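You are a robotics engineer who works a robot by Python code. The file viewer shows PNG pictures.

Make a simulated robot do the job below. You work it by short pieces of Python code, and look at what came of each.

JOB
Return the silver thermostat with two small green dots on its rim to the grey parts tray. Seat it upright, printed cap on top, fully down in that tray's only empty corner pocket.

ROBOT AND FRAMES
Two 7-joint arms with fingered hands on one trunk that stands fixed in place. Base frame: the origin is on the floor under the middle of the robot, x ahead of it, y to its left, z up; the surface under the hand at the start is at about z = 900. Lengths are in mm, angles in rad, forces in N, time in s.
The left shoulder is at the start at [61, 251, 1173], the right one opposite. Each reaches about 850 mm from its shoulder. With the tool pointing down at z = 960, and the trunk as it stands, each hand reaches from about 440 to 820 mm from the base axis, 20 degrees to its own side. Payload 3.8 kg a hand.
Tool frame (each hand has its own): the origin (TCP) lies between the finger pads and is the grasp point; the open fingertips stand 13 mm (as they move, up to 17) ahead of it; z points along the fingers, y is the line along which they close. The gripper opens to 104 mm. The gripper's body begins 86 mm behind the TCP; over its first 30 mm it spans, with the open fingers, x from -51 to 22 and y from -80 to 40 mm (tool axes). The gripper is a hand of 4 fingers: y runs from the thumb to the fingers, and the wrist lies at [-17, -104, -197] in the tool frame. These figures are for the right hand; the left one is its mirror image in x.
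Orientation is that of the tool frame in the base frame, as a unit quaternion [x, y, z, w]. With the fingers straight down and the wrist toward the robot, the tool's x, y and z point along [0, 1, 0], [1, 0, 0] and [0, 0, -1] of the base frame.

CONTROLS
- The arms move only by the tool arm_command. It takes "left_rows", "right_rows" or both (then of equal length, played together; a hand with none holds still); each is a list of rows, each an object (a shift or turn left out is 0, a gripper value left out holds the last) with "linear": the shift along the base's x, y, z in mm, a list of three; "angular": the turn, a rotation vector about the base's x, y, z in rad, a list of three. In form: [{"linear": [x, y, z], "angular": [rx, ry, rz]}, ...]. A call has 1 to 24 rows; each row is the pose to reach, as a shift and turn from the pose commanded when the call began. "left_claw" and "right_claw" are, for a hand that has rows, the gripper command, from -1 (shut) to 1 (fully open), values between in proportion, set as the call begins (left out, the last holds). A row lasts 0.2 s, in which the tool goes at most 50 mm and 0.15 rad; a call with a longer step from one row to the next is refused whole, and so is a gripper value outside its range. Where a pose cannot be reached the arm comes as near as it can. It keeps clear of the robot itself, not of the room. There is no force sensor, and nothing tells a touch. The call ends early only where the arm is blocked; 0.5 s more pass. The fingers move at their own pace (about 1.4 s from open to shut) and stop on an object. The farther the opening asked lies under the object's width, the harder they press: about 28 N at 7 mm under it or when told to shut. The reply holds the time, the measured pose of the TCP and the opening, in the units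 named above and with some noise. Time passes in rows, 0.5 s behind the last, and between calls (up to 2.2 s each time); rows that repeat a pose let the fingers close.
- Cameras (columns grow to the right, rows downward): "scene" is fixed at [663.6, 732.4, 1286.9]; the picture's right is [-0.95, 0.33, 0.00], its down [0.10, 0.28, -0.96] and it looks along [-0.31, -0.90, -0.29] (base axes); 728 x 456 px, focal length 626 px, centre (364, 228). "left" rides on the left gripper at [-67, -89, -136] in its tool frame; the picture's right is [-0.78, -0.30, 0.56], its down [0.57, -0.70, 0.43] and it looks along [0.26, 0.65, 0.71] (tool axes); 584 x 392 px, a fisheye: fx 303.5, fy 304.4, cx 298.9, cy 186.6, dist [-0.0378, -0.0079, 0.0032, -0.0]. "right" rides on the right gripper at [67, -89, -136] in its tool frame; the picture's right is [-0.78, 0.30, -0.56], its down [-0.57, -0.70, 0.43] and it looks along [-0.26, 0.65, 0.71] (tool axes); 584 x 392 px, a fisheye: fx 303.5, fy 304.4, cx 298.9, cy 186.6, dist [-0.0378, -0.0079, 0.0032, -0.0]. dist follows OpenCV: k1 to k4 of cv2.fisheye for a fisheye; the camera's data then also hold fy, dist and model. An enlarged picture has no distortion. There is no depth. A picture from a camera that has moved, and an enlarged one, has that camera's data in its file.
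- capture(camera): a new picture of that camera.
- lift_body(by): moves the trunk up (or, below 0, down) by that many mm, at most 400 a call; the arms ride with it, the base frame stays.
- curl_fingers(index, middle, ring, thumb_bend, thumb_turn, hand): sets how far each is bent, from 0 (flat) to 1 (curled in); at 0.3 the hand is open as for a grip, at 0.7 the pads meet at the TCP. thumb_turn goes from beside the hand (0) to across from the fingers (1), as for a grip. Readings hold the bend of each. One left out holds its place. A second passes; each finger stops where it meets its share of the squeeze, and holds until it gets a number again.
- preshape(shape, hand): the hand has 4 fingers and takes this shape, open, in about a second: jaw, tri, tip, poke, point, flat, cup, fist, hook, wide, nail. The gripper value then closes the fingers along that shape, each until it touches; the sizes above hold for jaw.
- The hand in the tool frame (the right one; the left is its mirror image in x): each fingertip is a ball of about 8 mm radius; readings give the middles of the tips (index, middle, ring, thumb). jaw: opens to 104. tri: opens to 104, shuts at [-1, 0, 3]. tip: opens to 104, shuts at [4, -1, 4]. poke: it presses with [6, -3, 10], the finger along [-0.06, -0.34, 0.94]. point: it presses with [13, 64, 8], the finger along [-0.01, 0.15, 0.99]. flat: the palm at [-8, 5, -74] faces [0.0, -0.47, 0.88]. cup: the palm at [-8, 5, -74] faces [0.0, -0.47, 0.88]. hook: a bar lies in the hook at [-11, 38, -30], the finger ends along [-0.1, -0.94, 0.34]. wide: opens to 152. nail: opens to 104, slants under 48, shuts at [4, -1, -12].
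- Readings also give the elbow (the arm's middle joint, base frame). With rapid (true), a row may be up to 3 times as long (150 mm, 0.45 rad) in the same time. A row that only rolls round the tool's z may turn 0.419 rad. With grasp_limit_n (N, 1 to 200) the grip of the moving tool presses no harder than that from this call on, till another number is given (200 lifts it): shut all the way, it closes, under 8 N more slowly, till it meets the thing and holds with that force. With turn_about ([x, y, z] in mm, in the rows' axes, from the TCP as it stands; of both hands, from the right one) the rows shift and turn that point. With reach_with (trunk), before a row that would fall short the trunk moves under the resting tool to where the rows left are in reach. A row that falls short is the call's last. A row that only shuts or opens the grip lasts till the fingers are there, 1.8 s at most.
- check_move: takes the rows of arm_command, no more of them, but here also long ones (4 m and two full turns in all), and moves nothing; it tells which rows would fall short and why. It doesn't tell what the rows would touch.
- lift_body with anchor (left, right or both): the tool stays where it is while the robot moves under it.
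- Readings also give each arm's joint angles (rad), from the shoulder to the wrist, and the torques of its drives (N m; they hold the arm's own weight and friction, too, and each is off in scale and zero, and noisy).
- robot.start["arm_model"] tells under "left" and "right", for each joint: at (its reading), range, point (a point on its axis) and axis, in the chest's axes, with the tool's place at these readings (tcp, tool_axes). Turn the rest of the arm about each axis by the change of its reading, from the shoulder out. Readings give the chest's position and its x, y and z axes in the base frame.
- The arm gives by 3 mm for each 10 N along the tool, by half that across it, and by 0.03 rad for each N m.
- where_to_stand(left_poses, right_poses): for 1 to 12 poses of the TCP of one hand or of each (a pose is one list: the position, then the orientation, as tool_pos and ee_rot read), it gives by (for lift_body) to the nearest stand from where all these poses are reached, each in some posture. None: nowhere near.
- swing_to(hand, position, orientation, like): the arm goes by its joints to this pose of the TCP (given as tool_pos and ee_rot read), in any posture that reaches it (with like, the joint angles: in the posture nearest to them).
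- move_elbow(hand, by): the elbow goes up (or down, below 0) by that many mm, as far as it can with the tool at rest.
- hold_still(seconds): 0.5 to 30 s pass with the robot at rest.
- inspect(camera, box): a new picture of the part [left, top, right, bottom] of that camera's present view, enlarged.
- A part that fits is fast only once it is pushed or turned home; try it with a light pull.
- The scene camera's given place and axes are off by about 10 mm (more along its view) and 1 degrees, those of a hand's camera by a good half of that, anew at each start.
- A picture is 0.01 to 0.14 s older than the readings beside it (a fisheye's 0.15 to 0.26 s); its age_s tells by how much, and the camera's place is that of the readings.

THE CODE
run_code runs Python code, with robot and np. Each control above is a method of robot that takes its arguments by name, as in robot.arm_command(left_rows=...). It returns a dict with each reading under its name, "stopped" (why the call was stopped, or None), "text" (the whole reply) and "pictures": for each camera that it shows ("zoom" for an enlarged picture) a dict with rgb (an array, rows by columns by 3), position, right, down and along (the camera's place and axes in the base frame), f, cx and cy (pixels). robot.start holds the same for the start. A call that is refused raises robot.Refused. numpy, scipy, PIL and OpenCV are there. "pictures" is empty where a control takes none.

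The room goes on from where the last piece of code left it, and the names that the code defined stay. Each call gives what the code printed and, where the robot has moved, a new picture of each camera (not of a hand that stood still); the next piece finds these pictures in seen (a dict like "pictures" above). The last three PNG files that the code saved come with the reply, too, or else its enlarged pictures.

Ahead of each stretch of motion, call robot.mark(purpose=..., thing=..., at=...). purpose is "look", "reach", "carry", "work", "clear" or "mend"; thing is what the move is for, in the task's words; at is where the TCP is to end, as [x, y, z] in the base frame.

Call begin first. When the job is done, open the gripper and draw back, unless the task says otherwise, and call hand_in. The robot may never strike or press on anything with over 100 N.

Request:
begin()

```text
The code runs in /workdir/runs/start0.
time: 0.0
left_tool_pos: [521.7, 293.9, 1208.2]
left_ee_rot: [0.707, 0.708, 0.0, -0.001]
left_gripper_width: 103.7
left_shape: jaw
left_bend: [0.3, 0.3, 0.3, 0.3, 0.98]
left_fingertips: [[-12.1, 59.1, 2.9], [11.2, 59.6, 4.2], [35.5, 59.6, -0.2], [0.2, -60.2, 1.4]]
left_joint angles: [1.602, 0.789, -0.635, 1.831, 1.147, -2.016, 0.709]
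left_joint torques: [15.73, 0.34, 3.71, 0.95, -0.3, 0.66, -0.04]
left_elbow: [302.2, 464.7, 1176.1]
right_tool_pos: [584.0, -129.5, 1113.7]
right_ee_rot: [0.707, 0.708, -0.001, 0.0]
right_gripper_width: 103.6
right_shape: jaw
right_bend: [0.3, 0.3, 0.3, 0.3, 0.98]
right_fingertips: [[12.1, 59.4, 2.8], [-10.0, 59.5, 3.3], [-34.3, 58.7, 0.3], [0.4, -60.1, 0.5]]
right_joint angles: [1.36, 0.29, -0.646, 1.733, 0.627, -2.019, 0.752]
right_joint torques: [17.58, -1.48, 6.03, 1.24, -0.39, 0.66, 0.28]
right_elbow: [367.7, -325.1, 1094.6]
trunk travel left (down, up): [-325.0, 431.0]
chest position: [46.7, -0.1, 1174.2]
chest axes: [[0.9935, 0.0003, -0.1135], [-0.0004, 1.0, -0.0006], [0.1135, 0.0007, 0.9935]]
at 0 s; pictures: scene, right, left
```

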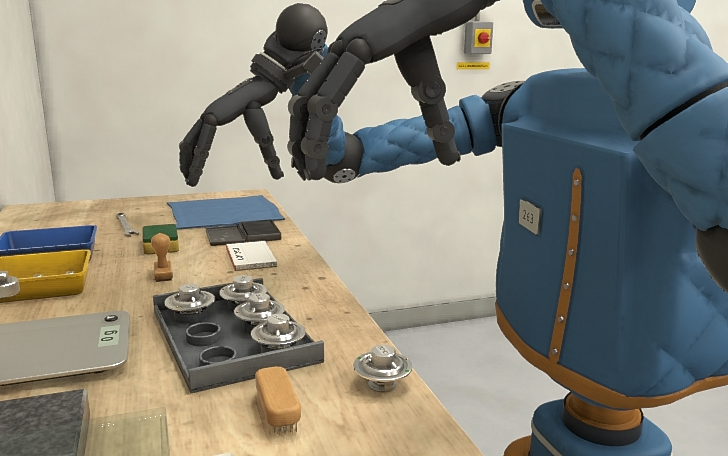

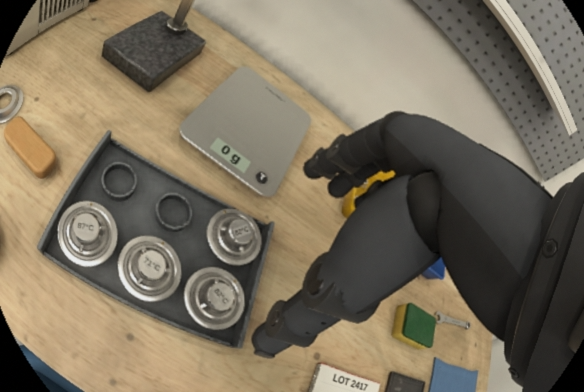

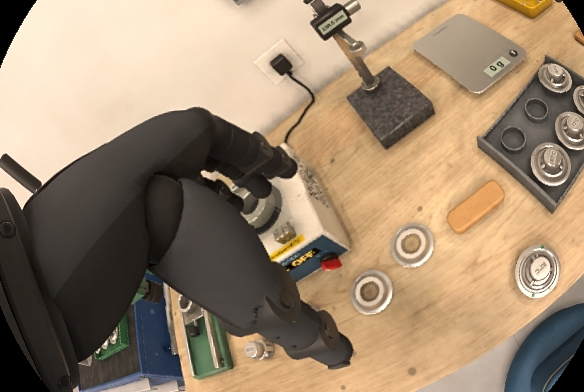

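```python
from PIL import Image
import cv2
print(robot.start.keys())
for k,v in robot.start['pictures'].items():
    print(k,{a:b for a,b in v.items() if a!='rgb'})
print(robot.start['arm_model'])
Z={}
Z['s1']=robot.inspect(camera='scene',box=[330,330,440,410])['pictures']['zoom']
Z['l1']=robot.inspect(camera='left',box=[490,230,584,310])['pictures']['zoom']
Z['l2']=robot.inspect(camera='left',box=[335,210,455,330])['pictures']['zoom']
```

```text
dict_keys(['stopped', 'text', 'time', 'left_tool_pos', 'left_ee_rot', 'left_gripper_width', 'left_shape', 'left_bend', 'left_fingertips', 'left_joint angles', 'left_joint torques', 'left_elbow', 'right_tool_pos', 'right_ee_rot', 'right_gripper_width', 'right_shape', 'right_bend', 'right_fingertips', 'right_joint angles', 'right_joint torques', 'right_elbow', 'trunk travel left (down, up)', 'chest position', 'chest axes', 'pictures', 'arm_model'])
scene {'position': array([ 663.6,  732.4, 1286.9]), 'right': array([-0.9454,  0.3259,  0.    ]), 'down': array([ 0.095 ,  0.2756, -0.9566]), 'along': array([-0.3117, -0.9044, -0.2915]), 'f': 626.4, 'cx': 364.0, 'cy': 228.0, 'age_s': 0.043}
right {'position': array([ 495.8,  -62.7, 1247.9]), 'right': array([ 0.2975, -0.7749,  0.5576]), 'down': array([-0.701 , -0.5738, -0.4234]), 'along': array([ 0.6481, -0.2649, -0.714 ]), 'f': 303.5, 'cx': 298.9, 'cy': 186.6, 'fy': 304.4, 'dist': array([-0.0378, -0.0079,  0.0032, -0.    ]), 'model': 'fisheye', 'age_s': 0.171}
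left {'position': array([ 433.4,  226.1, 1343.8]), 'right': array([-0.2954, -0.7767, -0.5563]), 'down': array([-0.7028,  0.5711, -0.4242]), 'along': array([ 0.6472,  0.2656, -0.7145]), 'f': 303.5, 'cx': 298.9, 'cy': 186.6, 'fy': 304.4, 'dist': array([-0.0378, -0.0079,  0.0032, -0.    ]), 'model': 'fisheye', 'age_s': 0.203}
{'left': {'at': [1.60204, 0.78837, -0.63617, 1.83033, 1.14738, -2.0162, 0.70808], 'range': [[-1.15192, 2.96706], [-0.40143, 2.56563], [-2.56563, 2.56563], [0.03491, 2.51327], [-2.86234, 2.86234], [-2.00713, 2.00713], [-3.00197, 3.00197]], 'point': [[15.3, 180.9, 0.6], [15.3, 249.9, 0.7], [83.4, 318.5, 3.1], [254.1, 466.1, 33.0], [296.1, 427.3, 114.7], [336.3, 308.5, 273.4], [374.3, 308.5, 233.7]], 'axis': [[0.0001, -1.0, -0.0006], [-0.0352, -0.0006, 0.9994], [-0.7046, -0.7092, -0.0252], [0.591, -0.5667, -0.574], [-0.1988, 0.5873, -0.7846], [-0.4699, -0.7597, -0.4496], [-0.6905, -0.001, 0.7233]], 'slides': [False, False, False, False, False, False, False], 'tcp': [462.9, 291.9, 90.4], 'tool_axes': [[-0.0007, 1.0, 0.0007], [0.9932, 0.0006, 0.1162], [0.1162, 0.0007, -0.9932]]}, 'right': {'at': [1.35909, 0.28955, -0.64647, 1.73364, 0.62657, -2.01882, 0.75171], 'range': [[-1.15192, 2.96706], [-0.40143, 2.56563], [-2.56563, 2.56563], [0.03491, 2.51327], [-2.86234, 2.86234], [-2.00713, 2.00713], [-3.00197, 3.00197]], 'point': [[15.3, -182.4, 0.4], [15.3, -251.4, 0.4], [106.0, -279.0, -18.8], [327.5, -326.3, -41.4], [373.3, -273.3, 29.6], [409.0, -148.7, 185.0], [447.0, -148.7, 145.3]], 'axis': [[0.0001, -1.0, -0.0006], [-0.2062, 0.0006, -0.9785], [0.9378, -0.2853, -0.1978], [-0.0987, -0.7654, 0.636], [0.1765, 0.6155, 0.7681], [0.4943, -0.7302, 0.4716], [0.6907, 0.0006, -0.7231]], 'slides': [False, False, False, False, False, False, False], 'tcp': [535.6, -131.8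, 2.0], 'tool_axes': [[-0.0007, 1.0, 0.0001], [0.9932, 0.0007, 0.1164], [0.1164, 0.0002, -0.9932]]}}
at 0 s; pictures: 002_zoom.png, 003_zoom.png, 004_zoom.png
```

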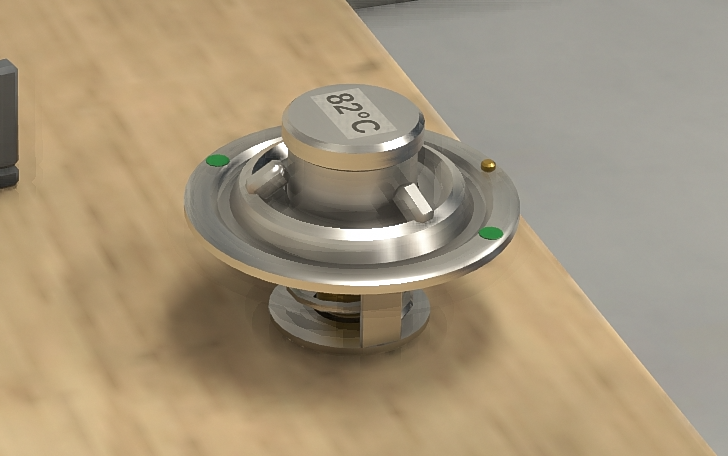

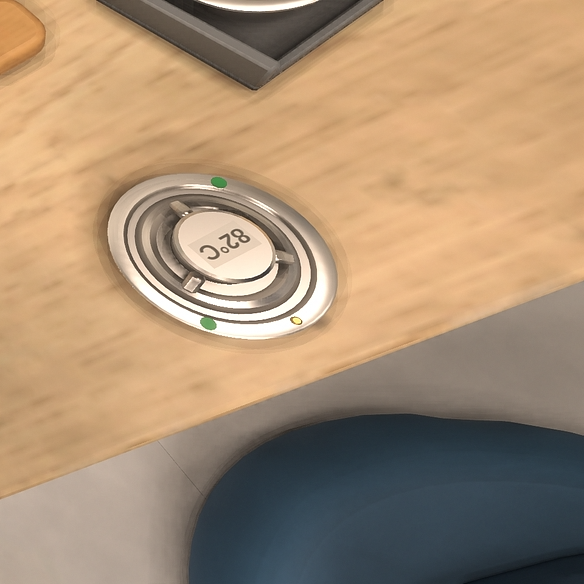

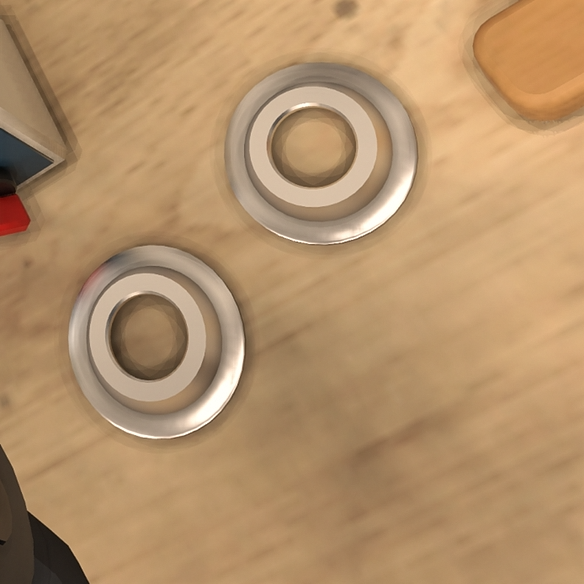

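```python
Z['s2']=robot.inspect(camera='scene',box=[140,265,340,400])['pictures']['zoom']
Z['r1']=robot.inspect(camera='right',box=[30,115,280,365])['pictures']['zoom']
Z['l3']=robot.inspect(camera='left',box=[464,70,584,220])['pictures']['zoom']
for k,v in Z.items():
    print(k,v['rgb'].shape,{a:b for a,b in v.items() if a!='rgb'})
```

```text
s1 (456, 728, 3) {'position': array([ 663.6,  732.4, 1286.9]), 'right': array([-0.9454,  0.3259,  0.    ]), 'down': array([ 0.095 ,  0.2756, -0.9566]), 'along': array([-0.3117, -0.9044, -0.2915]), 'f': 3570.6, 'cx': 244.3, 'cy': -581.4, 'age_s': 0.043}
l1 (584, 584, 3) {'position': array([ 433.4,  226.1, 1343.8]), 'right': array([-0.2954, -0.7767, -0.5563]), 'down': array([-0.7028,  0.5711, -0.4242]), 'along': array([ 0.6472,  0.2656, -0.7145]), 'f': 614.5, 'cx': -462.6, 'cy': 13.7, 'age_s': 0.203}
l2 (584, 584, 3) {'position': array([ 433.4,  226.1, 1343.8]), 'right': array([-0.2954, -0.7767, -0.5563]), 'down': array([-0.7028,  0.5711, -0.4242]), 'along': array([ 0.6472,  0.2656, -0.7145]), 'f': 1129.8, 'cx': -135.5, 'cy': -81.2, 'age_s': 0.203}
s2 (456, 728, 3) {'position': array([ 663.6,  732.4, 1286.9]), 'right': array([-0.9454,  0.3259,  0.    ]), 'down': array([ 0.095 ,  0.2756, -0.9566]), 'along': array([-0.3117, -0.9044, -0.2915]), 'f': 2115.9, 'cx': 782.8, 'cy': -125.0, 'age_s': 0.043}
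r1 (584, 584, 3) {'position': array([ 495.8,  -62.7, 1247.9]), 'right': array([ 0.2975, -0.7749,  0.5576]), 'down': array([-0.701 , -0.5738, -0.4234]), 'along': array([ 0.6481, -0.2649, -0.714 ]), 'f': 233.1, 'cx': 499.5, 'cy': 84.1, 'age_s': 0.171}
l3 (584, 584, 3) {'position': array([ 433.4,  226.1, 1343.8]), 'right': array([-0.2954, -0.7767, -0.5563]), 'down': array([-0.7028,  0.5711, -0.4242]), 'along': array([ 0.6472,  0.2656, -0.7145]), 'f': 551.5, 'cx': -340.7, 'cy': 431.9, 'age_s': 0.203}
at 0 s; pictures: 005_zoom.png, 006_zoom.png, 007_zoom.png
```

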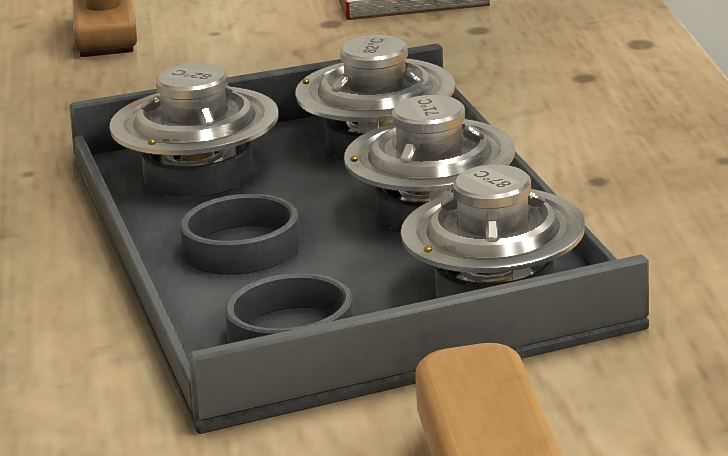

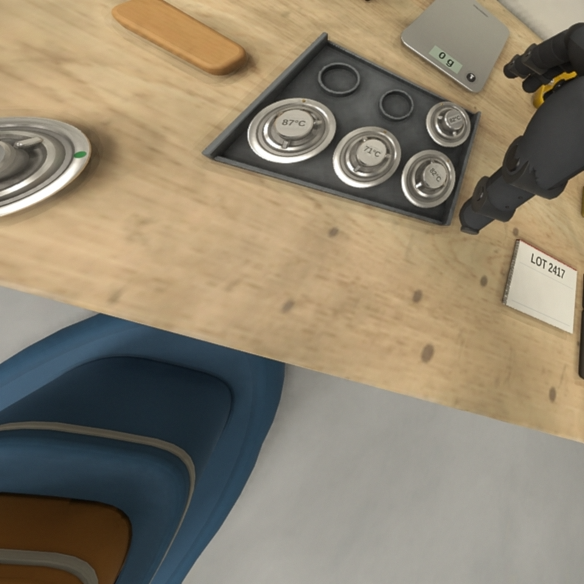

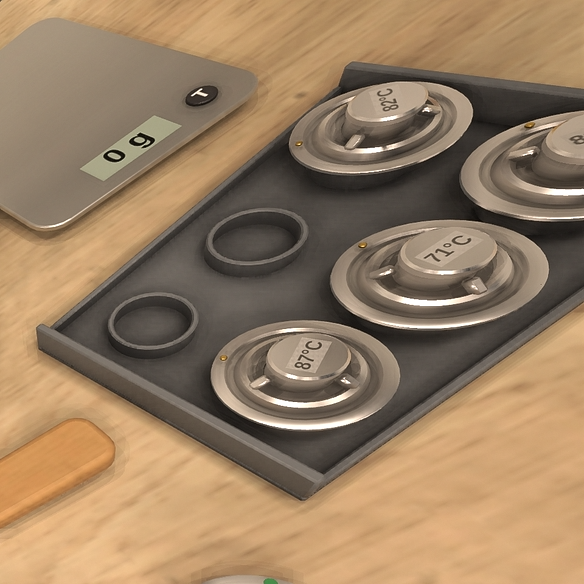

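```python
def ray(p,u,v):
    if p.get('model')=='fisheye':
        x=(u-p['cx'])/p['f']; y=(v-p['cy'])/p['fy']
        td=np.hypot(x,y); t=td; k=p['dist']
        for i in range(20):
            f=t*(1+k[0]*t**2+k[1]*t**4+k[2]*t**6+k[3]*t**8)-td
            t-=f/(1+3*k[0]*t**2+5*k[1]*t**4+7*k[2]*t**6+9*k[3]*t**8)
        d=np.array([np.sin(t)*x/td,np.sin(t)*y/td,np.cos(t)])
    else:
        d=np.array([(u-p['cx'])/p['f'],(v-p['cy'])/p['f'],1.])
    D=d[0]*p['right']+d[1]*p['down']+d[2]*p['along']
    return np.array(p['position'],float),D/np.linalg.norm(D)
def proj(p,P):
    P=np.atleast_2d(P)-p['position']
    x=P@p['right'];y=P@p['down'];z=P@p['along']
    if p.get('model')=='fisheye':
        r=np.hypot(x,y);t=np.arctan2(r,z);k=p['dist']
        td=t*(1+k[0]*t**2+k[1]*t**4+k[2]*t**6+k[3]*t**8)
        return np.c_[p['cx']+p['f']*td*x/r,p['cy']+p['fy']*td*y/r]
    return np.c_[p['cx']+p['f']*x/z,p['cy']+p['f']*y/z]
def tri(rs):
    A=np.zeros((3,3));b=np.zeros(3)
    for o,d in rs:
        M=np.eye(3)-np.outer(d,d);A+=M;b+=M@o
    P=np.linalg.solve(A,b)
    return P.round(1),[round(float(np.linalg.norm(np.cross(P-o,d))),1) for o,d in rs]
def onz(p,u,v,z):
    o,d=ray(p,u,v);return (o+d*(z-o[2])/d[2]).round(1)
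print('cap',tri([ray(Z['s1'],353,116),ray(Z['l1'],225,246)]))
print('dot1',tri([ray(Z['s1'],217,160),ray(Z['l1'],218,182),ray(Z['r1'],81,155)]))
print('dot2',tri([ray(Z['s1'],490,233),ray(Z['l1'],208,324)]))
print('brass',tri([ray(Z['s1'],488,165),ray(Z['l1'],296,320)]))
print('pocket',tri([ray(Z['s2'],289,303),ray(Z['l3'],152,319),ray(Z['r1'],338,78)]))
print('pocket mid',tri([ray(Z['s2'],240,220),ray(Z['l3'],257,236),ray(Z['r1'],396,104)]))
print('87',tri([ray(Z['s2'],492,181),ray(Z['l3'],309,356),ray(Z['r1'],293,123)]))
print('71',tri([ray(Z['s2'],428,108),ray(Z['l3'],448,248),ray(Z['r1'],372,152)]))
print('82',tri([ray(Z['s2'],191,75),ray(Z['l3'],386,100),ray(Z['r1'],455,122)]))
print('corner',tri([ray(Z['s2'],192,356),ray(Z['l3'],38,328),ray(Z['r1'],324,33)]))
print('corner2',tri([ray(Z['s2'],647,258),ray(Z['l3'],318,484),ray(Z['r1'],203,152)]))
Z['s3']=robot.inspect(camera='scene',box=[165,310,265,385])['pictures']['zoom']
Z['r2']=robot.inspect(camera='right',box=[85,150,155,215])['pictures']['zoom']
Z['l4']=robot.inspect(camera='left',box=[485,110,545,170])['pictures']['zoom']
```

```text
cap (array([439.9, 126.5, 945.1]), [7.9, 7.9])
dot1 (array([467.7, 104.1, 927.4]), [13.9, 4.6, 10.9])
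dot2 (array([418.8, 149.5, 926.6]), [7.2, 7.2])
brass (array([409. , 123.9, 926.7]), [7.7, 7.7])
pocket (array([623.1,  25.1, 924. ]), [15.8, 6.5, 9.4])
pocket mid (array([633.2, -50. , 925. ]), [16.3, 6.6, 9.8])
87 (array([546.3,  13.9, 953.9]), [16.0, 5.5, 11.0])
71 (array([557.3, -62.4, 955.5]), [17.0, 6.8, 10.5])
82 (array([ 643.3, -126.2,  958.4]), [16.3, 8.9, 8.0])
corner (array([659.1,  74.4, 934.8]), [15.1, 5.7, 10.4])
corner2 (array([497.4,  52.6, 930.2]), [14.9, 4.1, 12.0])
at 0 s; pictures: 008_zoom.png, 009_zoom.png, 010_zoom.png
```

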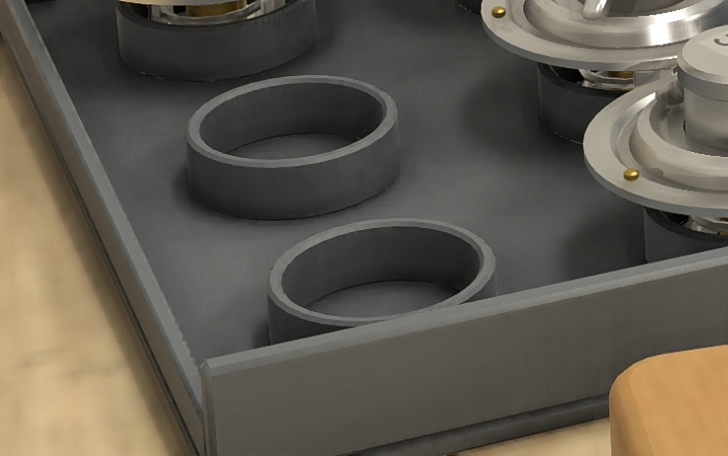

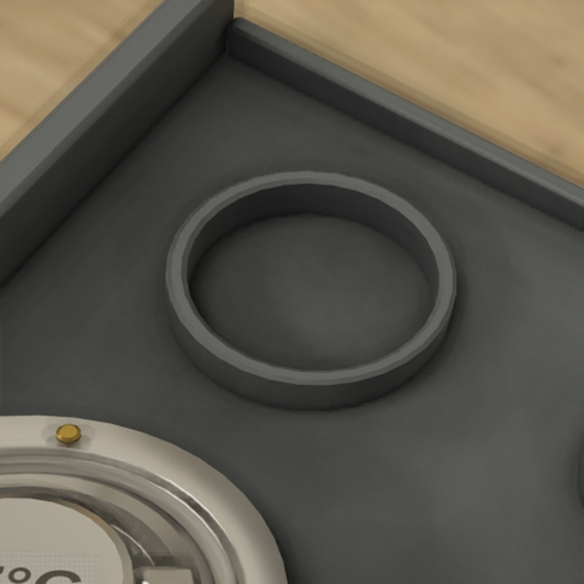

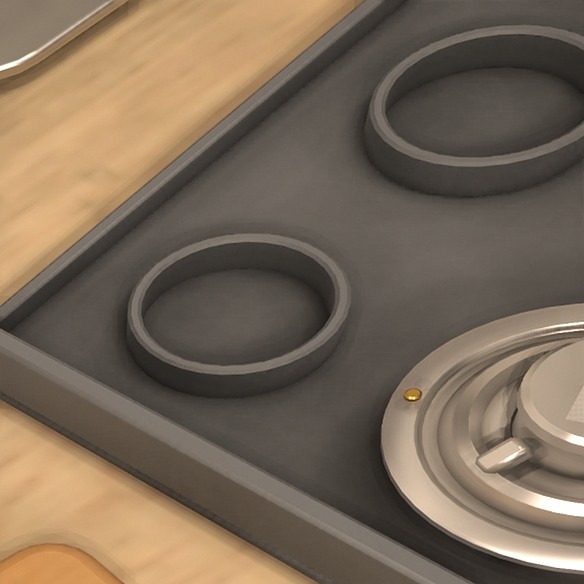

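```python
from scipy.spatial.transform import Rotation as Rot
S=robot.start
def tips(r,h):
    R=Rot.from_quat(r[h+'_ee_rot']);return R.apply(np.array(r[h+'_fingertips']))+np.array(r[h+'_tool_pos'])
Z['s4']=robot.inspect(camera='scene',box=[165,110,305,200])['pictures']['zoom']
Z['s5']=robot.inspect(camera='scene',box=[275,80,475,205])['pictures']['zoom']
Z['s6']=robot.inspect(camera='scene',box=[0,240,130,330])['pictures']['zoom']
def draw(p,pts,name,col=(255,0,0),rad=None):
    im=p['rgb'].copy()
    for P in pts:
        u,v=proj(p,P)[0]
        r=3 if rad is None else int(np.linalg.norm(proj(p,P+rad*p['right'])[0]-[u,v]))
        cv2.circle(im,(int(round(u)),int(round(v))),r,col,1,cv2.LINE_AA)
    Image.fromarray(im).save(name)
draw(Z['s4'],tips(S,'right'),'a.png',rad=8)
draw(Z['s5'],tips(S,'left'),'b.png',rad=8)
Image.fromarray(Z['s6']['rgb']).save('c.png')
print(proj(Z['s4'],tips(S,'right')),proj(Z['s5'],tips(S,'left')))
```

```text
[[ 27.12725554 338.01114718]
 [ 23.1570998  323.06292187]
 [ 21.26743652 294.43298956]
 [477.15002717 290.29737544]] [[-18.00722629 270.44740332]
 [  3.04349306 297.74209131]
 [ 28.83249405 297.67700953]
 [551.63727242 239.4068654 ]]
at 0 s; pictures: a.png, b.png, c.png
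```

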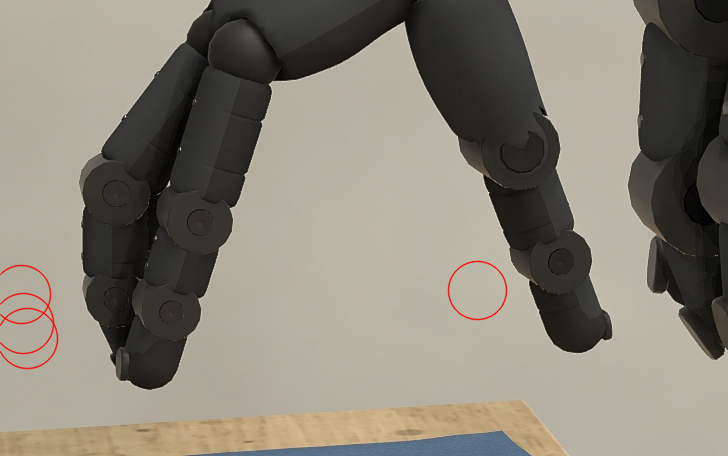

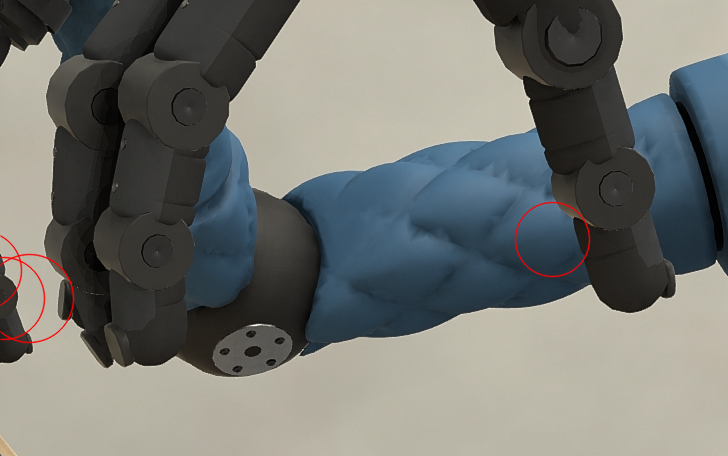

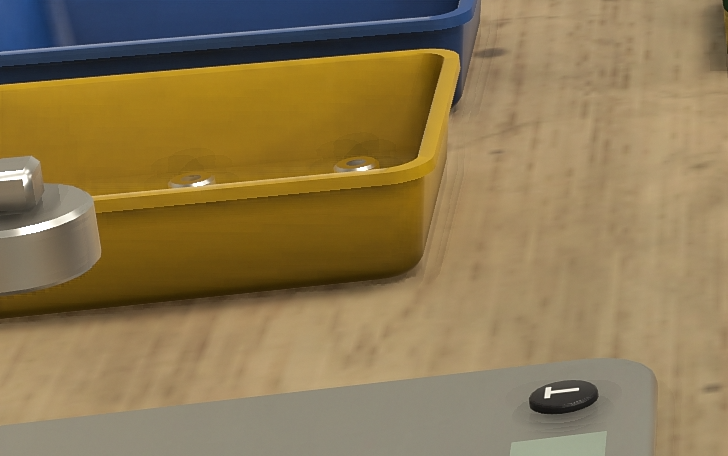

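```python
Z['r3']=robot.inspect(camera='right',box=[290,130,370,210])['pictures']['zoom']
Z['r4']=robot.inspect(camera='right',box=[235,300,315,380])['pictures']['zoom']
Z['l5']=robot.inspect(camera='left',box=[230,125,310,205])['pictures']['zoom']
Z['l6']=robot.inspect(camera='left',box=[290,305,370,385])['pictures']['zoom']
draw(Z['r3'],tips(S,'right'),'a.png',rad=8)
draw(Z['r4'],tips(S,'right'),'b.png',rad=8)
draw(Z['l5'],tips(S,'left'),'c.png',rad=8)
draw(Z['l6'],tips(S,'left'),'d.png',rad=8)
Image.fromarray(np.hstack([np.array(Image.open('a.png')),np.array(Image.open('b.png'))])).save('r.png')
Image.fromarray(np.hstack([np.array(Image.open('c.png')),np.array(Image.open('d.png'))])).save('l.png')
import os
for f in 'abcd': os.remove(f+'.png')
for k,h in [('r3','right'),('r4','right'),('l5','left'),('l6','left')]: print(k,Z[k]['f'],proj(Z[k],tips(S,h)).round())
```

```text
r3 2142.9 [[ 165.  269.]
 [ 331.  401.]
 [ 526.  531.]
 [-183. 1639.]]
r4 1546.9 [[ 513. -714.]
 [ 633. -618.]
 [ 774. -525.]
 [ 263.  275.]]
l5 2146.4 [[ 404.  318.]
 [ 234.  456.]
 [  30.  573.]
 [ 746. 1685.]]
l6 1492.2 [[  33. -709.]
 [ -86. -612.]
 [-227. -531.]
 [ 271.  242.]]
at 0 s; pictures: r.png, l.png
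```

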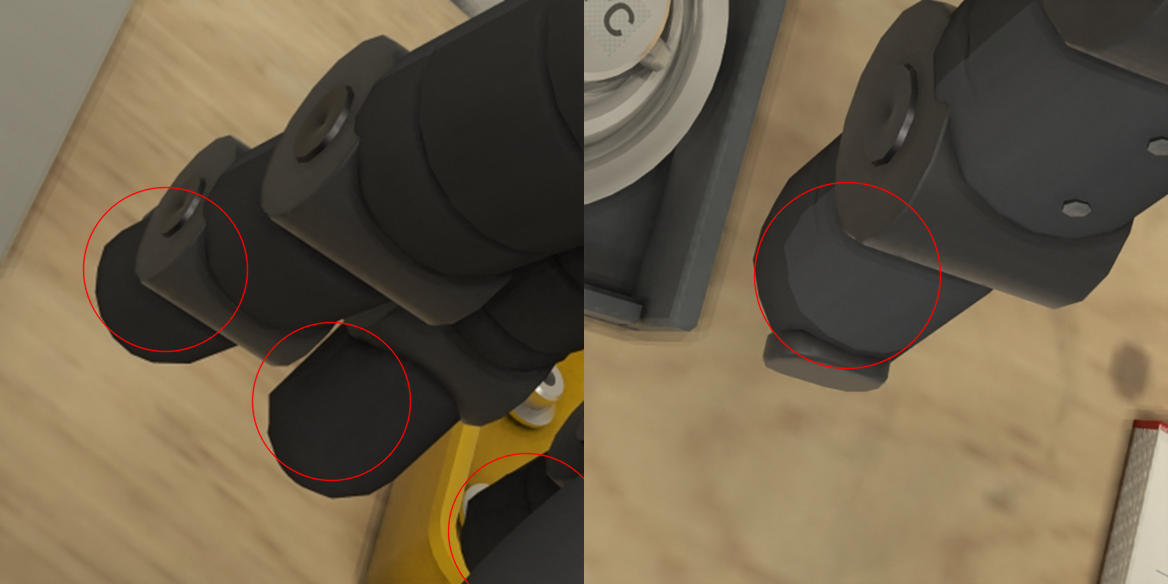

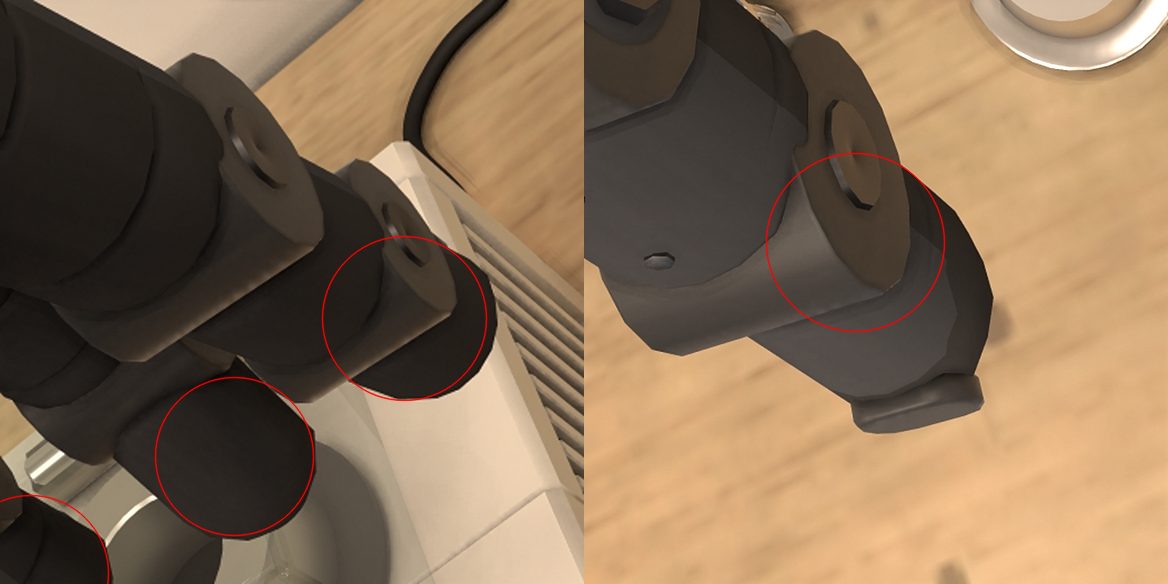

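```python
from scipy.optimize import least_squares
camof=lambda k:{'s':'scene','l':'left','r':'right'}[k[0]]
def corr(p,c):
    # c: 6 params in the camera's own axes
    B=np.c_[p['right'],p['down'],p['along']]
    q=dict(p);q['position']=p['position']+B@c[:3]
    B2=B@Rot.from_rotvec(c[3:]).as_matrix()
    q['right'],q['down'],q['along']=B2.T
    return q
feat={
'cap':[('s1',353,116),('l1',225,246)],
'dot1':[('s1',217,160),('l1',218,182),('r1',81,155)],
'dot2':[('s1',490,233),('l1',208,324)],
'brass':[('s1',488,165),('l1',296,320)],
'pocket':[('s3',382,273),('l4',239,304),('r2',311,276)],
'pmid':[('s3',293,121),('l3',257,236),('r1',396,104)],
'b87':[('s3',631,174),('l4',412,395),('r2',68,433)],
'b71':[('s3',499,12),('l3',362,245)],
'b82':[('s2',151,142),('l3',299,144)],
'b82b':[('s2',306,81),('l3',529,125)],
'c87':[('s2',492,181),('l3',309,356),('r1',293,123)],
'c71':[('s2',428,108),('l3',448,248),('r1',372,152)],
'c82':[('s2',191,75),('l3',386,100),('r1',455,122)],
'T':[('s6',563,394),('l3',201,94),('r1',472,76)],
}
tr=tips(S,'right');tl=tips(S,'left')
known=[('s4',153,362,tr[0],1.),('s4',575,324,tr[3],1.),('s5',151,328,tl[2],1.),('s5',625,277,tl[3],1.),
('r3',175,283,tr[0],1.),('r3',348,418,tr[1],1.),('r4',262,281,tr[3],1.2),
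('l5',414,318,tl[0],1.),('l5',236,461,tl[1],1.),('l6',314,316,tl[3],1.2)]
def BA(feat,known,extra=None):
    names=list(feat)
    P0=np.array([tri([ray(Z[k],u,v) for k,u,v in feat[n]])[0] for n in names])
    def res(x):
        C={'scene':x[:6],'left':x[6:12],'right':x[12:18]};P=x[18:].reshape(-1,3)
        cz={k:corr(Z[k],C[camof(k)]) for k in Z}
        r=[]
        for i,n in enumerate(names):
            for k,u,v in feat[n]:
                o,d=ray(cz[k],u,v);r+=list(np.cross(P[i]-o,d)/0.5)
        for k,u,v,Q,s in known:
            o,d=ray(cz[k],u,v);r+=list(np.cross(Q-o,d)/s)
        r+=list(C['scene']/[10,10,15,.017,.017,.017])
        for h in('left','right'): r+=list(C[h]/[5,5,7,.009,.009,.009])
        if extra: r+=extra(dict(zip(names,P)))
        return np.array(r)
    s=least_squares(res,np.r_[np.zeros(18),P0.ravel()],x_scale='jac')
    x=s.x;cov=np.linalg.inv(s.jac.T@s.jac);sd=np.sqrt(np.diag(cov))
    C={'scene':x[:6],'left':x[6:12],'right':x[12:18]}
    print('cost',s.cost, 'maxres',np.abs(s.fun).max())
    for k in C: print(k,C[k][:3].round(1),C[k][3:].round(4))
    P=dict(zip(names,x[18:].reshape(-1,3)))
    for i,n in enumerate(names): print(n,P[n].round(1),sd[18+3*i:21+3*i].round(1))
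    return C,P
def ex(P):
    return [(P['pocket'][2]-P['pmid'][2])/.3,(P['c87'][2]-P['c71'][2])/.3,(P['c87'][2]-P['c82'][2])/.3,(P['dot1'][2]-P['dot2'][2])/.3,(P['b87'][2]-P['b71'][2])/.3,(P['b87'][2]-P['b82'][2])/.3,(P['b87'][2]-P['b82b'][2])/.3]
C,P=BA(feat,known,ex)
```

```text
cost 37.51678570080184 maxres 3.881447843444164
scene [-16.2  -0.4 -28.7] [ 0.0063 -0.0065 -0.0081]
left [-1.6 -0.   7.4] [0.0036 0.0001 0.0043]
right [ 1.1 -1.3 -1.6] [ 0.0036 -0.0085 -0.0097]
cap [452.3 128.1 946.3] [1.1 1.1 1.5]
dot1 [474.8 104.7 927.7] [1.1 1.1 1.4]
dot2 [430.9 151.2 927.8] [1.2 1.1 1.5]
brass [421.4 126.2 929. ] [1.2 1.2 1.6]
pocket [634.1  26.1 918.9] [1.  1.1 1.4]
pmid [645.7 -50.9 919. ] [1.  1.2 1.3]
b87 [583.5  29.2 934.6] [0.9 1.  1.2]
b71 [598.6 -60.9 934.6] [0.9 1.4 1.3]
b82 [ 676.7 -103.4  934.6] [1.1 1.5 1.3]
b82b [ 608.  -151.9  934.7] [1.  1.7 1.3]
c87 [555.6  14.4 951.8] [0.9 1.  1.1]
c71 [567.5 -63.5 952. ] [0.9 1.1 1.2]
c82 [ 657.5 -130.1  951.7] [1.  1.3 1.2]
T [ 766.2 -124.4  922.3] [1.2 1.6 1.5]
at 0 s; pictures: none, as the robot has not moved
```

```python
def cz(k): return corr(Z[k],C[camof(k)])
def circ(c,r,n=90):
    a=np.linspace(0,2*np.pi,n);return np.c_[c[0]+r*np.cos(a),c[1]+r*np.sin(a),np.full(n,c[2])]
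def over(p,curves,name,scale=1):
    im=cv2.resize(p['rgb'],None,fx=scale,fy=scale,interpolation=cv2.INTER_CUBIC)
    for cu in curves:
        uv=(proj(p,cu)+.0)*scale
        cv2.polylines(im,[np.round(uv*16).astype(np.int32)],False,(255,0,0),1,cv2.LINE_AA,4)
    if name: Image.fromarray(im).save(name)
    return im
p=cz('s1')
def fitc(p,pts,z):
    Q=np.array([onz(p,u,v,z) for u,v in pts])
    s=least_squares(lambda x:np.hypot(Q[:,0]-x[0],Q[:,1]-x[1])-x[2],[Q[:,0].mean(),Q[:,1].mean(),20])
    return s.x.round(1),np.abs(s.fun).max().round(2)
print('flange',fitc(p,[(184,205),(520,205),(352,286),(250,268),(460,266),(250,137)],927.7))
print('cap top',fitc(p,[(288,114),(419,116),(353,84),(353,146)],946.3))
for z in (898,900,902,904): print('foot',z,fitc(p,[(268,308),(431,306),(345,349),(295,338),(410,337)],z))
p3=cz('s3')
print('pocket outer',fitc(p3,[(268,282),(495,262),(390,218),(330,324),(310,235),(460,232)],918.9))
print('pocket inner',fitc(p3,[(282,282),(482,263),(390,226),(350,317)],918.9))
p2=cz('r2')
print('pocket outer',fitc(p2,[(166,275),(457,282),(311,171),(311,384)],918.9))
print('pocket inner',fitc(p2,[(187,275),(437,280),(311,184),(311,369)],918.9))
c=P['cap']
over(p,[circ([c[0],c[1],z],r) for z,r in [(946.3,14.5),(941,14.5),(927.7,35),(903,18),(900,18),(934,13.3),(932,23)]],'a.png',2)
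c=P['pocket']
over(p3,[circ([c[0],c[1],z],r) for z,r in [(918.9,22.5),(918.9,20),(906,22.5)]],'b.png',2)
```

```text
flange (array([453.1, 129.2,  34.6]), np.float64(0.62))
cap top (array([452.2, 127.3,  13.6]), np.float64(0.05))
foot 898 (array([450.2, 121.5,  17.4]), np.float64(0.15))
foot 900 (array([451.4, 124.7,  17.3]), np.float64(0.12))
foot 902 (array([452.6, 127.9,  17.2]), np.float64(0.15))
foot 904 (array([453.8, 131.1,  17.1]), np.float64(0.13))
pocket outer (array([635.3,  25.4,  22.8]), np.float64(1.27))
pocket inner (array([634.5,  25.7,  19.9]), np.float64(0.21))
pocket outer (array([634.8,  25.5,  22.7]), np.float64(0.17))
pocket inner (array([634.7,  25.7,  19.6]), np.float64(0.02))
at 0 s; pictures: a.png, b.png
```

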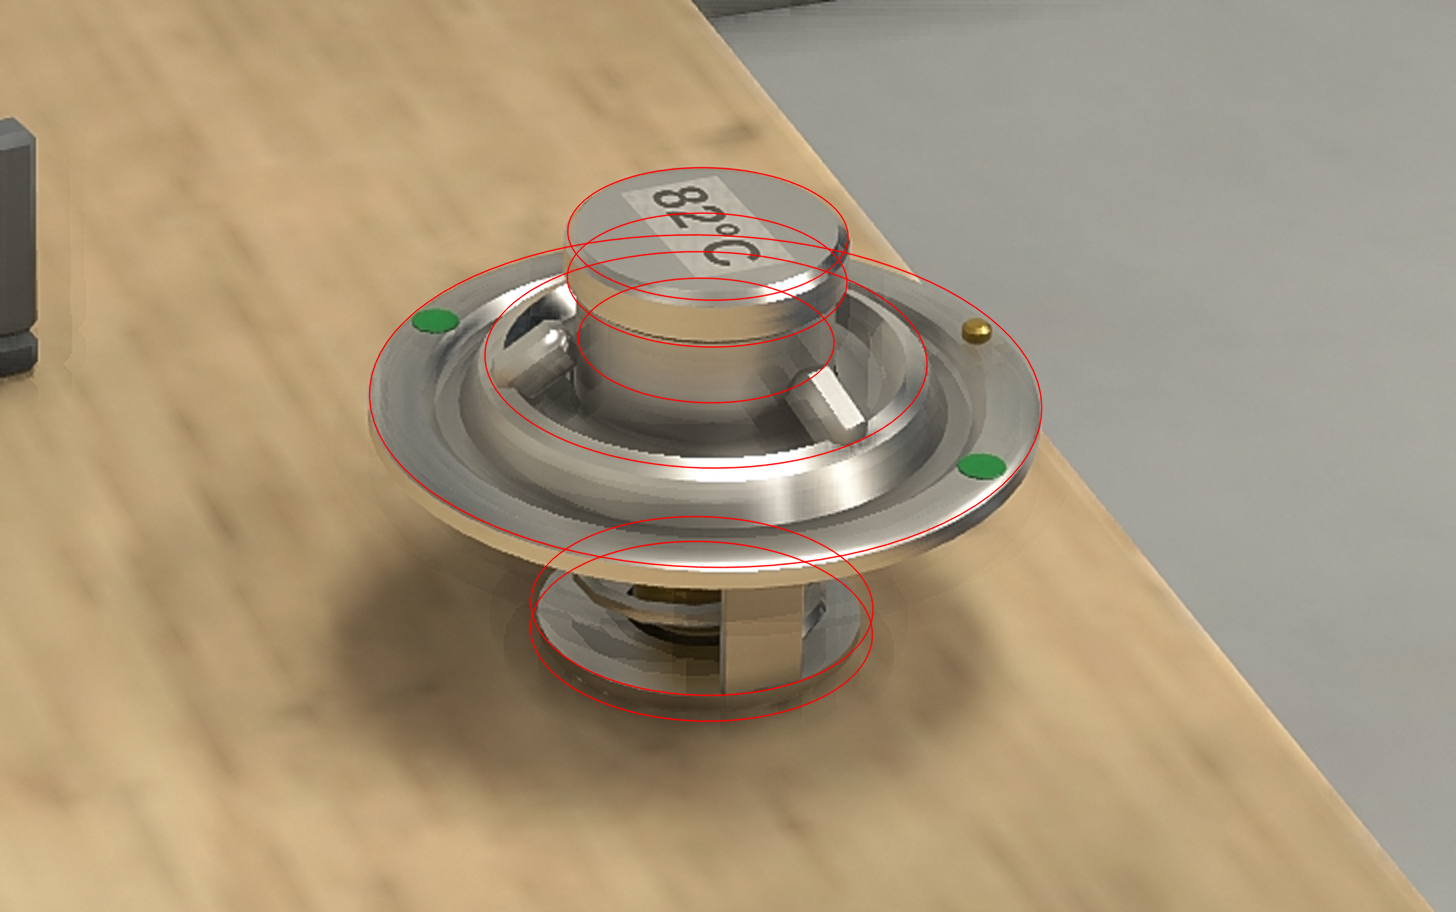

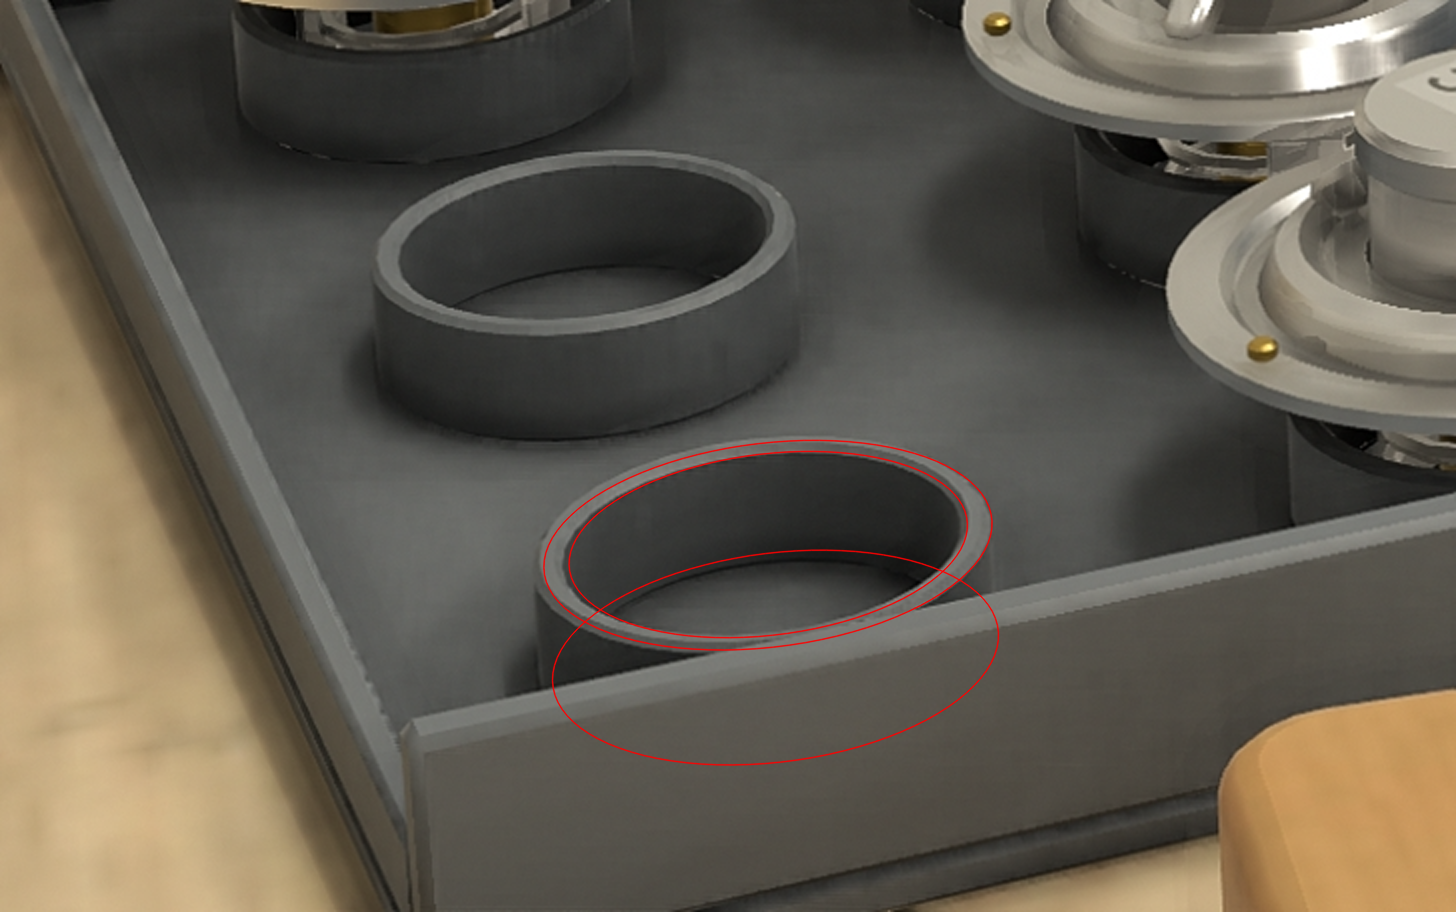

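```python
c=P['cap']
for k,pts in [('s1',[(250,188),(425,217)]),('l1',[(177,206),(290,258),(189,287)])]:
    for u,v in pts:
        q=onz(cz(k),u,v,933.5)-c;print(k,q.round(1),np.degrees(np.arctan2(q[1],q[0])).round())
R0=Rot.from_matrix(np.array([[0,1,0],[1,0,0],[0,0,-1]]).T)
def Ryaw(d): return Rot.from_euler('z',d,degrees=True)*R0
cur_p=np.array(S['left_tool_pos']);cur_R=Rot.from_quat(S['left_ee_rot'])
def mkrows(poses,p0=None,Rs=None):
    p0=cur_p if p0 is None else p0;Rs=cur_R if Rs is None else Rs
    return [{'linear':[float(a) for a in (np.array(p)-p0)],'angular':[float(a) for a in (R*Rs.inv()).as_rotvec()]} for p,R in poses]
for yaw in (0,-20,-35):
    R=Ryaw(yaw)
    r=robot.check_move(left_rows=mkrows([([452,128,1000],R),([452,128,948],R),([452,128,1000],R),([634,26,1000],R),([634,26,954],R),([620,60,1060],R)]))
    print(yaw,r['text'])
```

```text
s1 [ 22.6  -0.1 -12.8] -0.0
s1 [ -7.4  22.2 -12.8] 108.0
l1 [ 20.6  -1.9 -12.8] -5.0
l1 [-12.  -17.1 -12.8] -125.0
l1 [ -7.6  19.2 -12.8] 112.0
0 every row is in reach
left fingertips at the last pose, as now bent (base frame): [[677.0, 47.0, 1059.0], [678.0, 70.0, 1058.0], [678.0, 94.0, 1062.0], [558.0, 59.0, 1060.0]]
-20 every row is in reach
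left fingertips at the last pose, as now bent (base frame): [[669.0, 27.0, 1059.0], [678.0, 48.0, 1058.0], [686.0, 71.0, 1062.0], [561.0, 79.0, 1060.0]]
-35 every row is in reach
left fingertips at the last pose, as now bent (base frame): [[659.0, 15.0, 1059.0], [673.0, 33.0, 1058.0], [687.0, 53.0, 1062.0], [569.0, 93.0, 1060.0]]
at 0 s; pictures: scene
```

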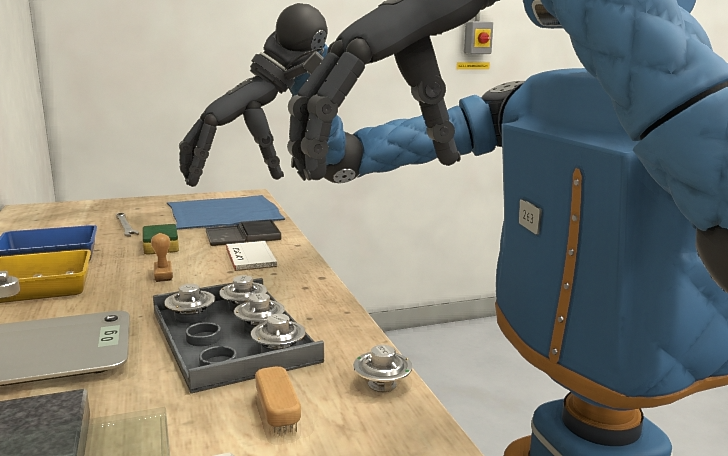

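```python
from scipy.spatial.transform import Slerp
def show(r):
    print({k:r[k] for k in ('stopped','time','left_tool_pos','left_ee_rot','left_gripper_width','left_fingertips','left_bend','left_joint angles','left_joint torques')})
def bez(pts,t):
    pts=[np.array(p,float) for p in pts]
    while len(pts)>1: pts=[a+(b-a)*t for a,b in zip(pts[:-1],pts[1:])]
    return pts[0]
def path(ctrl,R1,n):
    pts=[cur_p]+list(ctrl)
    tt=np.linspace(0,1,400);Q=np.array([bez(pts,t) for t in tt])
    L=np.r_[0,np.cumsum(np.linalg.norm(np.diff(Q,axis=0),axis=1))]
    sl=Slerp([0,1],Rot.concatenate([cur_R,R1]))
    out=[]
    for i in range(1,n+1):
        s=(1-np.cos(np.pi*i/n))/2
        out.append((bez(pts,np.interp(s*L[-1],L,tt)),sl(min(s,1))))
    return out
def go(poses,**kw):
    global cur_p,cur_R,last
    last=robot.arm_command(left_rows=mkrows(poses),**kw)
    cur_p=np.array(poses[-1][0],float);cur_R=poses[-1][1]
    show(last);return last
robot.mark(purpose='reach',thing='silver thermostat with two green dots',at=[452,128,948])
r=robot.preshape(shape='tri',hand='left');show(r)
Rg=Ryaw(-8)
ps=path([[452,128,1090],[452,128,985]],Rg,11)
print(max(np.linalg.norm(a[0]-b[0]) for a,b in zip(ps[:-1],ps[1:])))
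r=go(ps,left_claw=0.0)
```

```text
{'stopped': None, 'time': 0.9, 'left_tool_pos': [521.3, 293.8, 1208.7], 'left_ee_rot': [0.707, 0.708, -0.001, 0.0], 'left_gripper_width': 103.8, 'left_fingertips': [[-12.1, 59.1, 2.9], [11.2, 59.6, 4.2], [29.7, -7.8, -49.3], [0.2, -60.2, 1.4]], 'left_bend': [0.3, 0.3, 0.92, 0.3, 0.98], 'left_joint angles': [1.6, 0.789, -0.635, 1.829, 1.148, -2.016, 0.709], 'left_joint torques': [15.75, 0.37, 3.56, 1.03, -0.28, 0.65, -0.07]}
42.319520838207985
{'stopped': None, 'time': 4.2, 'left_tool_pos': [450.6, 127.4, 988.1], 'left_ee_rot': [0.756, 0.655, 0.001, -0.001], 'left_gripper_width': 51.1, 'left_fingertips': [[-9.8, 34.5, 4.3], [11.6, 33.9, 4.0], [29.8, -7.3, -53.7], [0.6, -35.0, 2.2]], 'left_bend': [0.5, 0.5, 0.95, 0.51, 1.0], 'left_joint angles': [1.419, 0.74, -1.246, 2.334, 0.888, -1.67, 1.302], 'left_joint torques': [14.79, 0.79, 5.04, 1.63, -0.48, 0.19, 0.0]}
at 4 s; pictures: scene, left
```

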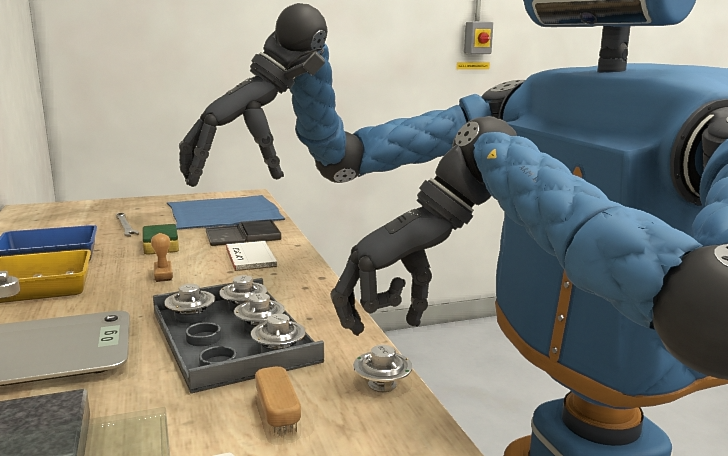

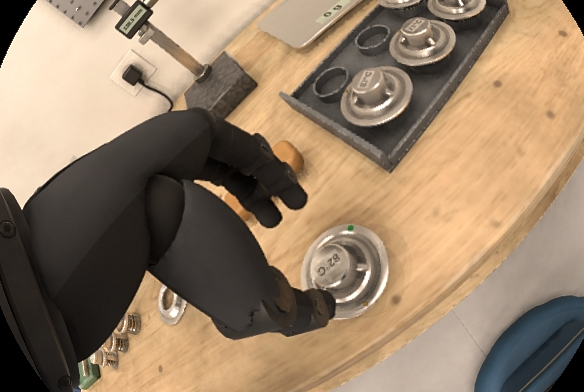

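```python
r=robot.inspect(camera='scene',box=[320,295,460,400]);Z['s7']=r['pictures']['zoom'];H=r
show(r)
Z['l7']=robot.inspect(camera='left',box=[290,215,400,325])['pictures']['zoom']
Z['l8']=robot.inspect(camera='left',box=[305,15,425,135])['pictures']['zoom']
th=tips(H,'left');print(th)
c=P['cap']
def tcur(c): return [circ([c[0],c[1],c[2]+z],r) for z,r in [(0,13.6),(-18.6,34.6)]]
def ballc(p,Q,r=8):
    a=np.linspace(0,2*np.pi,40);d=Q-p['position'];d/=np.linalg.norm(d);e=np.cross(d,p['down']);e/=np.linalg.norm(e);f=np.cross(d,e)
    return Q+r*(np.outer(np.cos(a),e)+np.outer(np.sin(a),f))
over(cz('s7'),tcur(c)+[ballc(cz('s7'),t) for t in th],'a.png',1)
over(cz('l7'),tcur(c)+[ballc(cz('l7'),th[3])],'b.png',1)
over(cz('l8'),[circ(P['pocket'],19.7),circ(P['pmid'],19.7),circ(P['c87'],13.6)],'c.png',1)
```

```text
Traceback (most recent call last):
  File "code10", line 3, in <module>
    show(r)
    ~~~~^^^
  File "code9", line 4, in show
    print({k:r[k] for k in ('stopped','time','left_tool_pos','left_ee_rot','left_gripper_width','left_fingertips','left_bend','left_joint angles','left_joint torques')})
             ~^^^
KeyError: 'time'
at 4 s; pictures: 025_zoom.png
```

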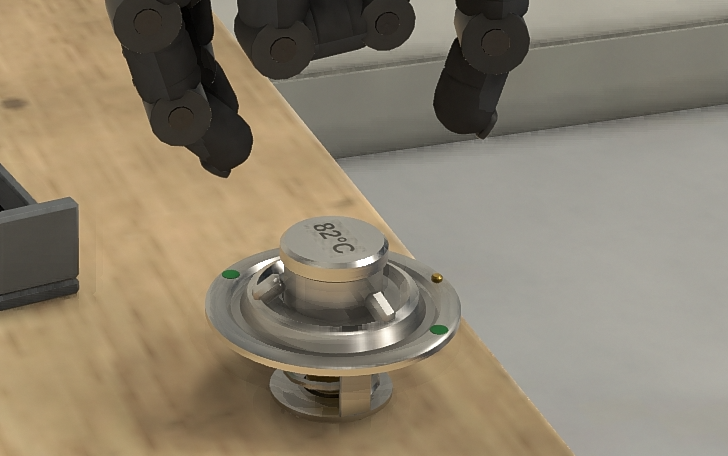

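```python
H=last
Z['l7']=robot.inspect(camera='left',box=[290,215,400,325])['pictures']['zoom']
Z['l8']=robot.inspect(camera='left',box=[305,15,425,135])['pictures']['zoom']
print(Z['l7']['position'],H['pictures']['left']['position'],Rot.from_quat(H['left_ee_rot']).apply([-67,-89,-136])+H['left_tool_pos'])
th=tips(H,'left');print(th)
c=P['cap']
def tcur(c): return [circ([c[0],c[1],c[2]+z],r) for z,r in [(0,13.6),(-18.6,34.6)]]
def ballc(p,Q,r=8):
    a=np.linspace(0,2*np.pi,40);d=Q-p['position'];d/=np.linalg.norm(d);e=np.cross(d,p['down']);e/=np.linalg.norm(e);f=np.cross(d,e)
    return Q+r*(np.outer(np.cos(a),e)+np.outer(np.sin(a),f))
over(cz('s7'),tcur(c)+[ballc(cz('s7'),t) for t in th],'a.png',1)
over(cz('l7'),tcur(c)+[ballc(cz('l7'),th[3])],'b.png',1)
over(cz('l8'),[circ(P['pocket'],19.7),circ(P['pmid'],19.7),circ(P['c87'],13.6)],'c.png',1)
```

```text
Traceback (most recent call last):
  File "code11", line 5, in <module>
    print(Z['l7']['position'],H['pictures']['left']['position'],Rot.from_quat(H['left_ee_rot']).apply([-67,-89,-136])+H['left_tool_pos'])
                              ~~~~~~~~~~~~~^^^^^^^^
KeyError: 'left'
at 4 s; pictures: 026_zoom.png, 027_zoom.png
```

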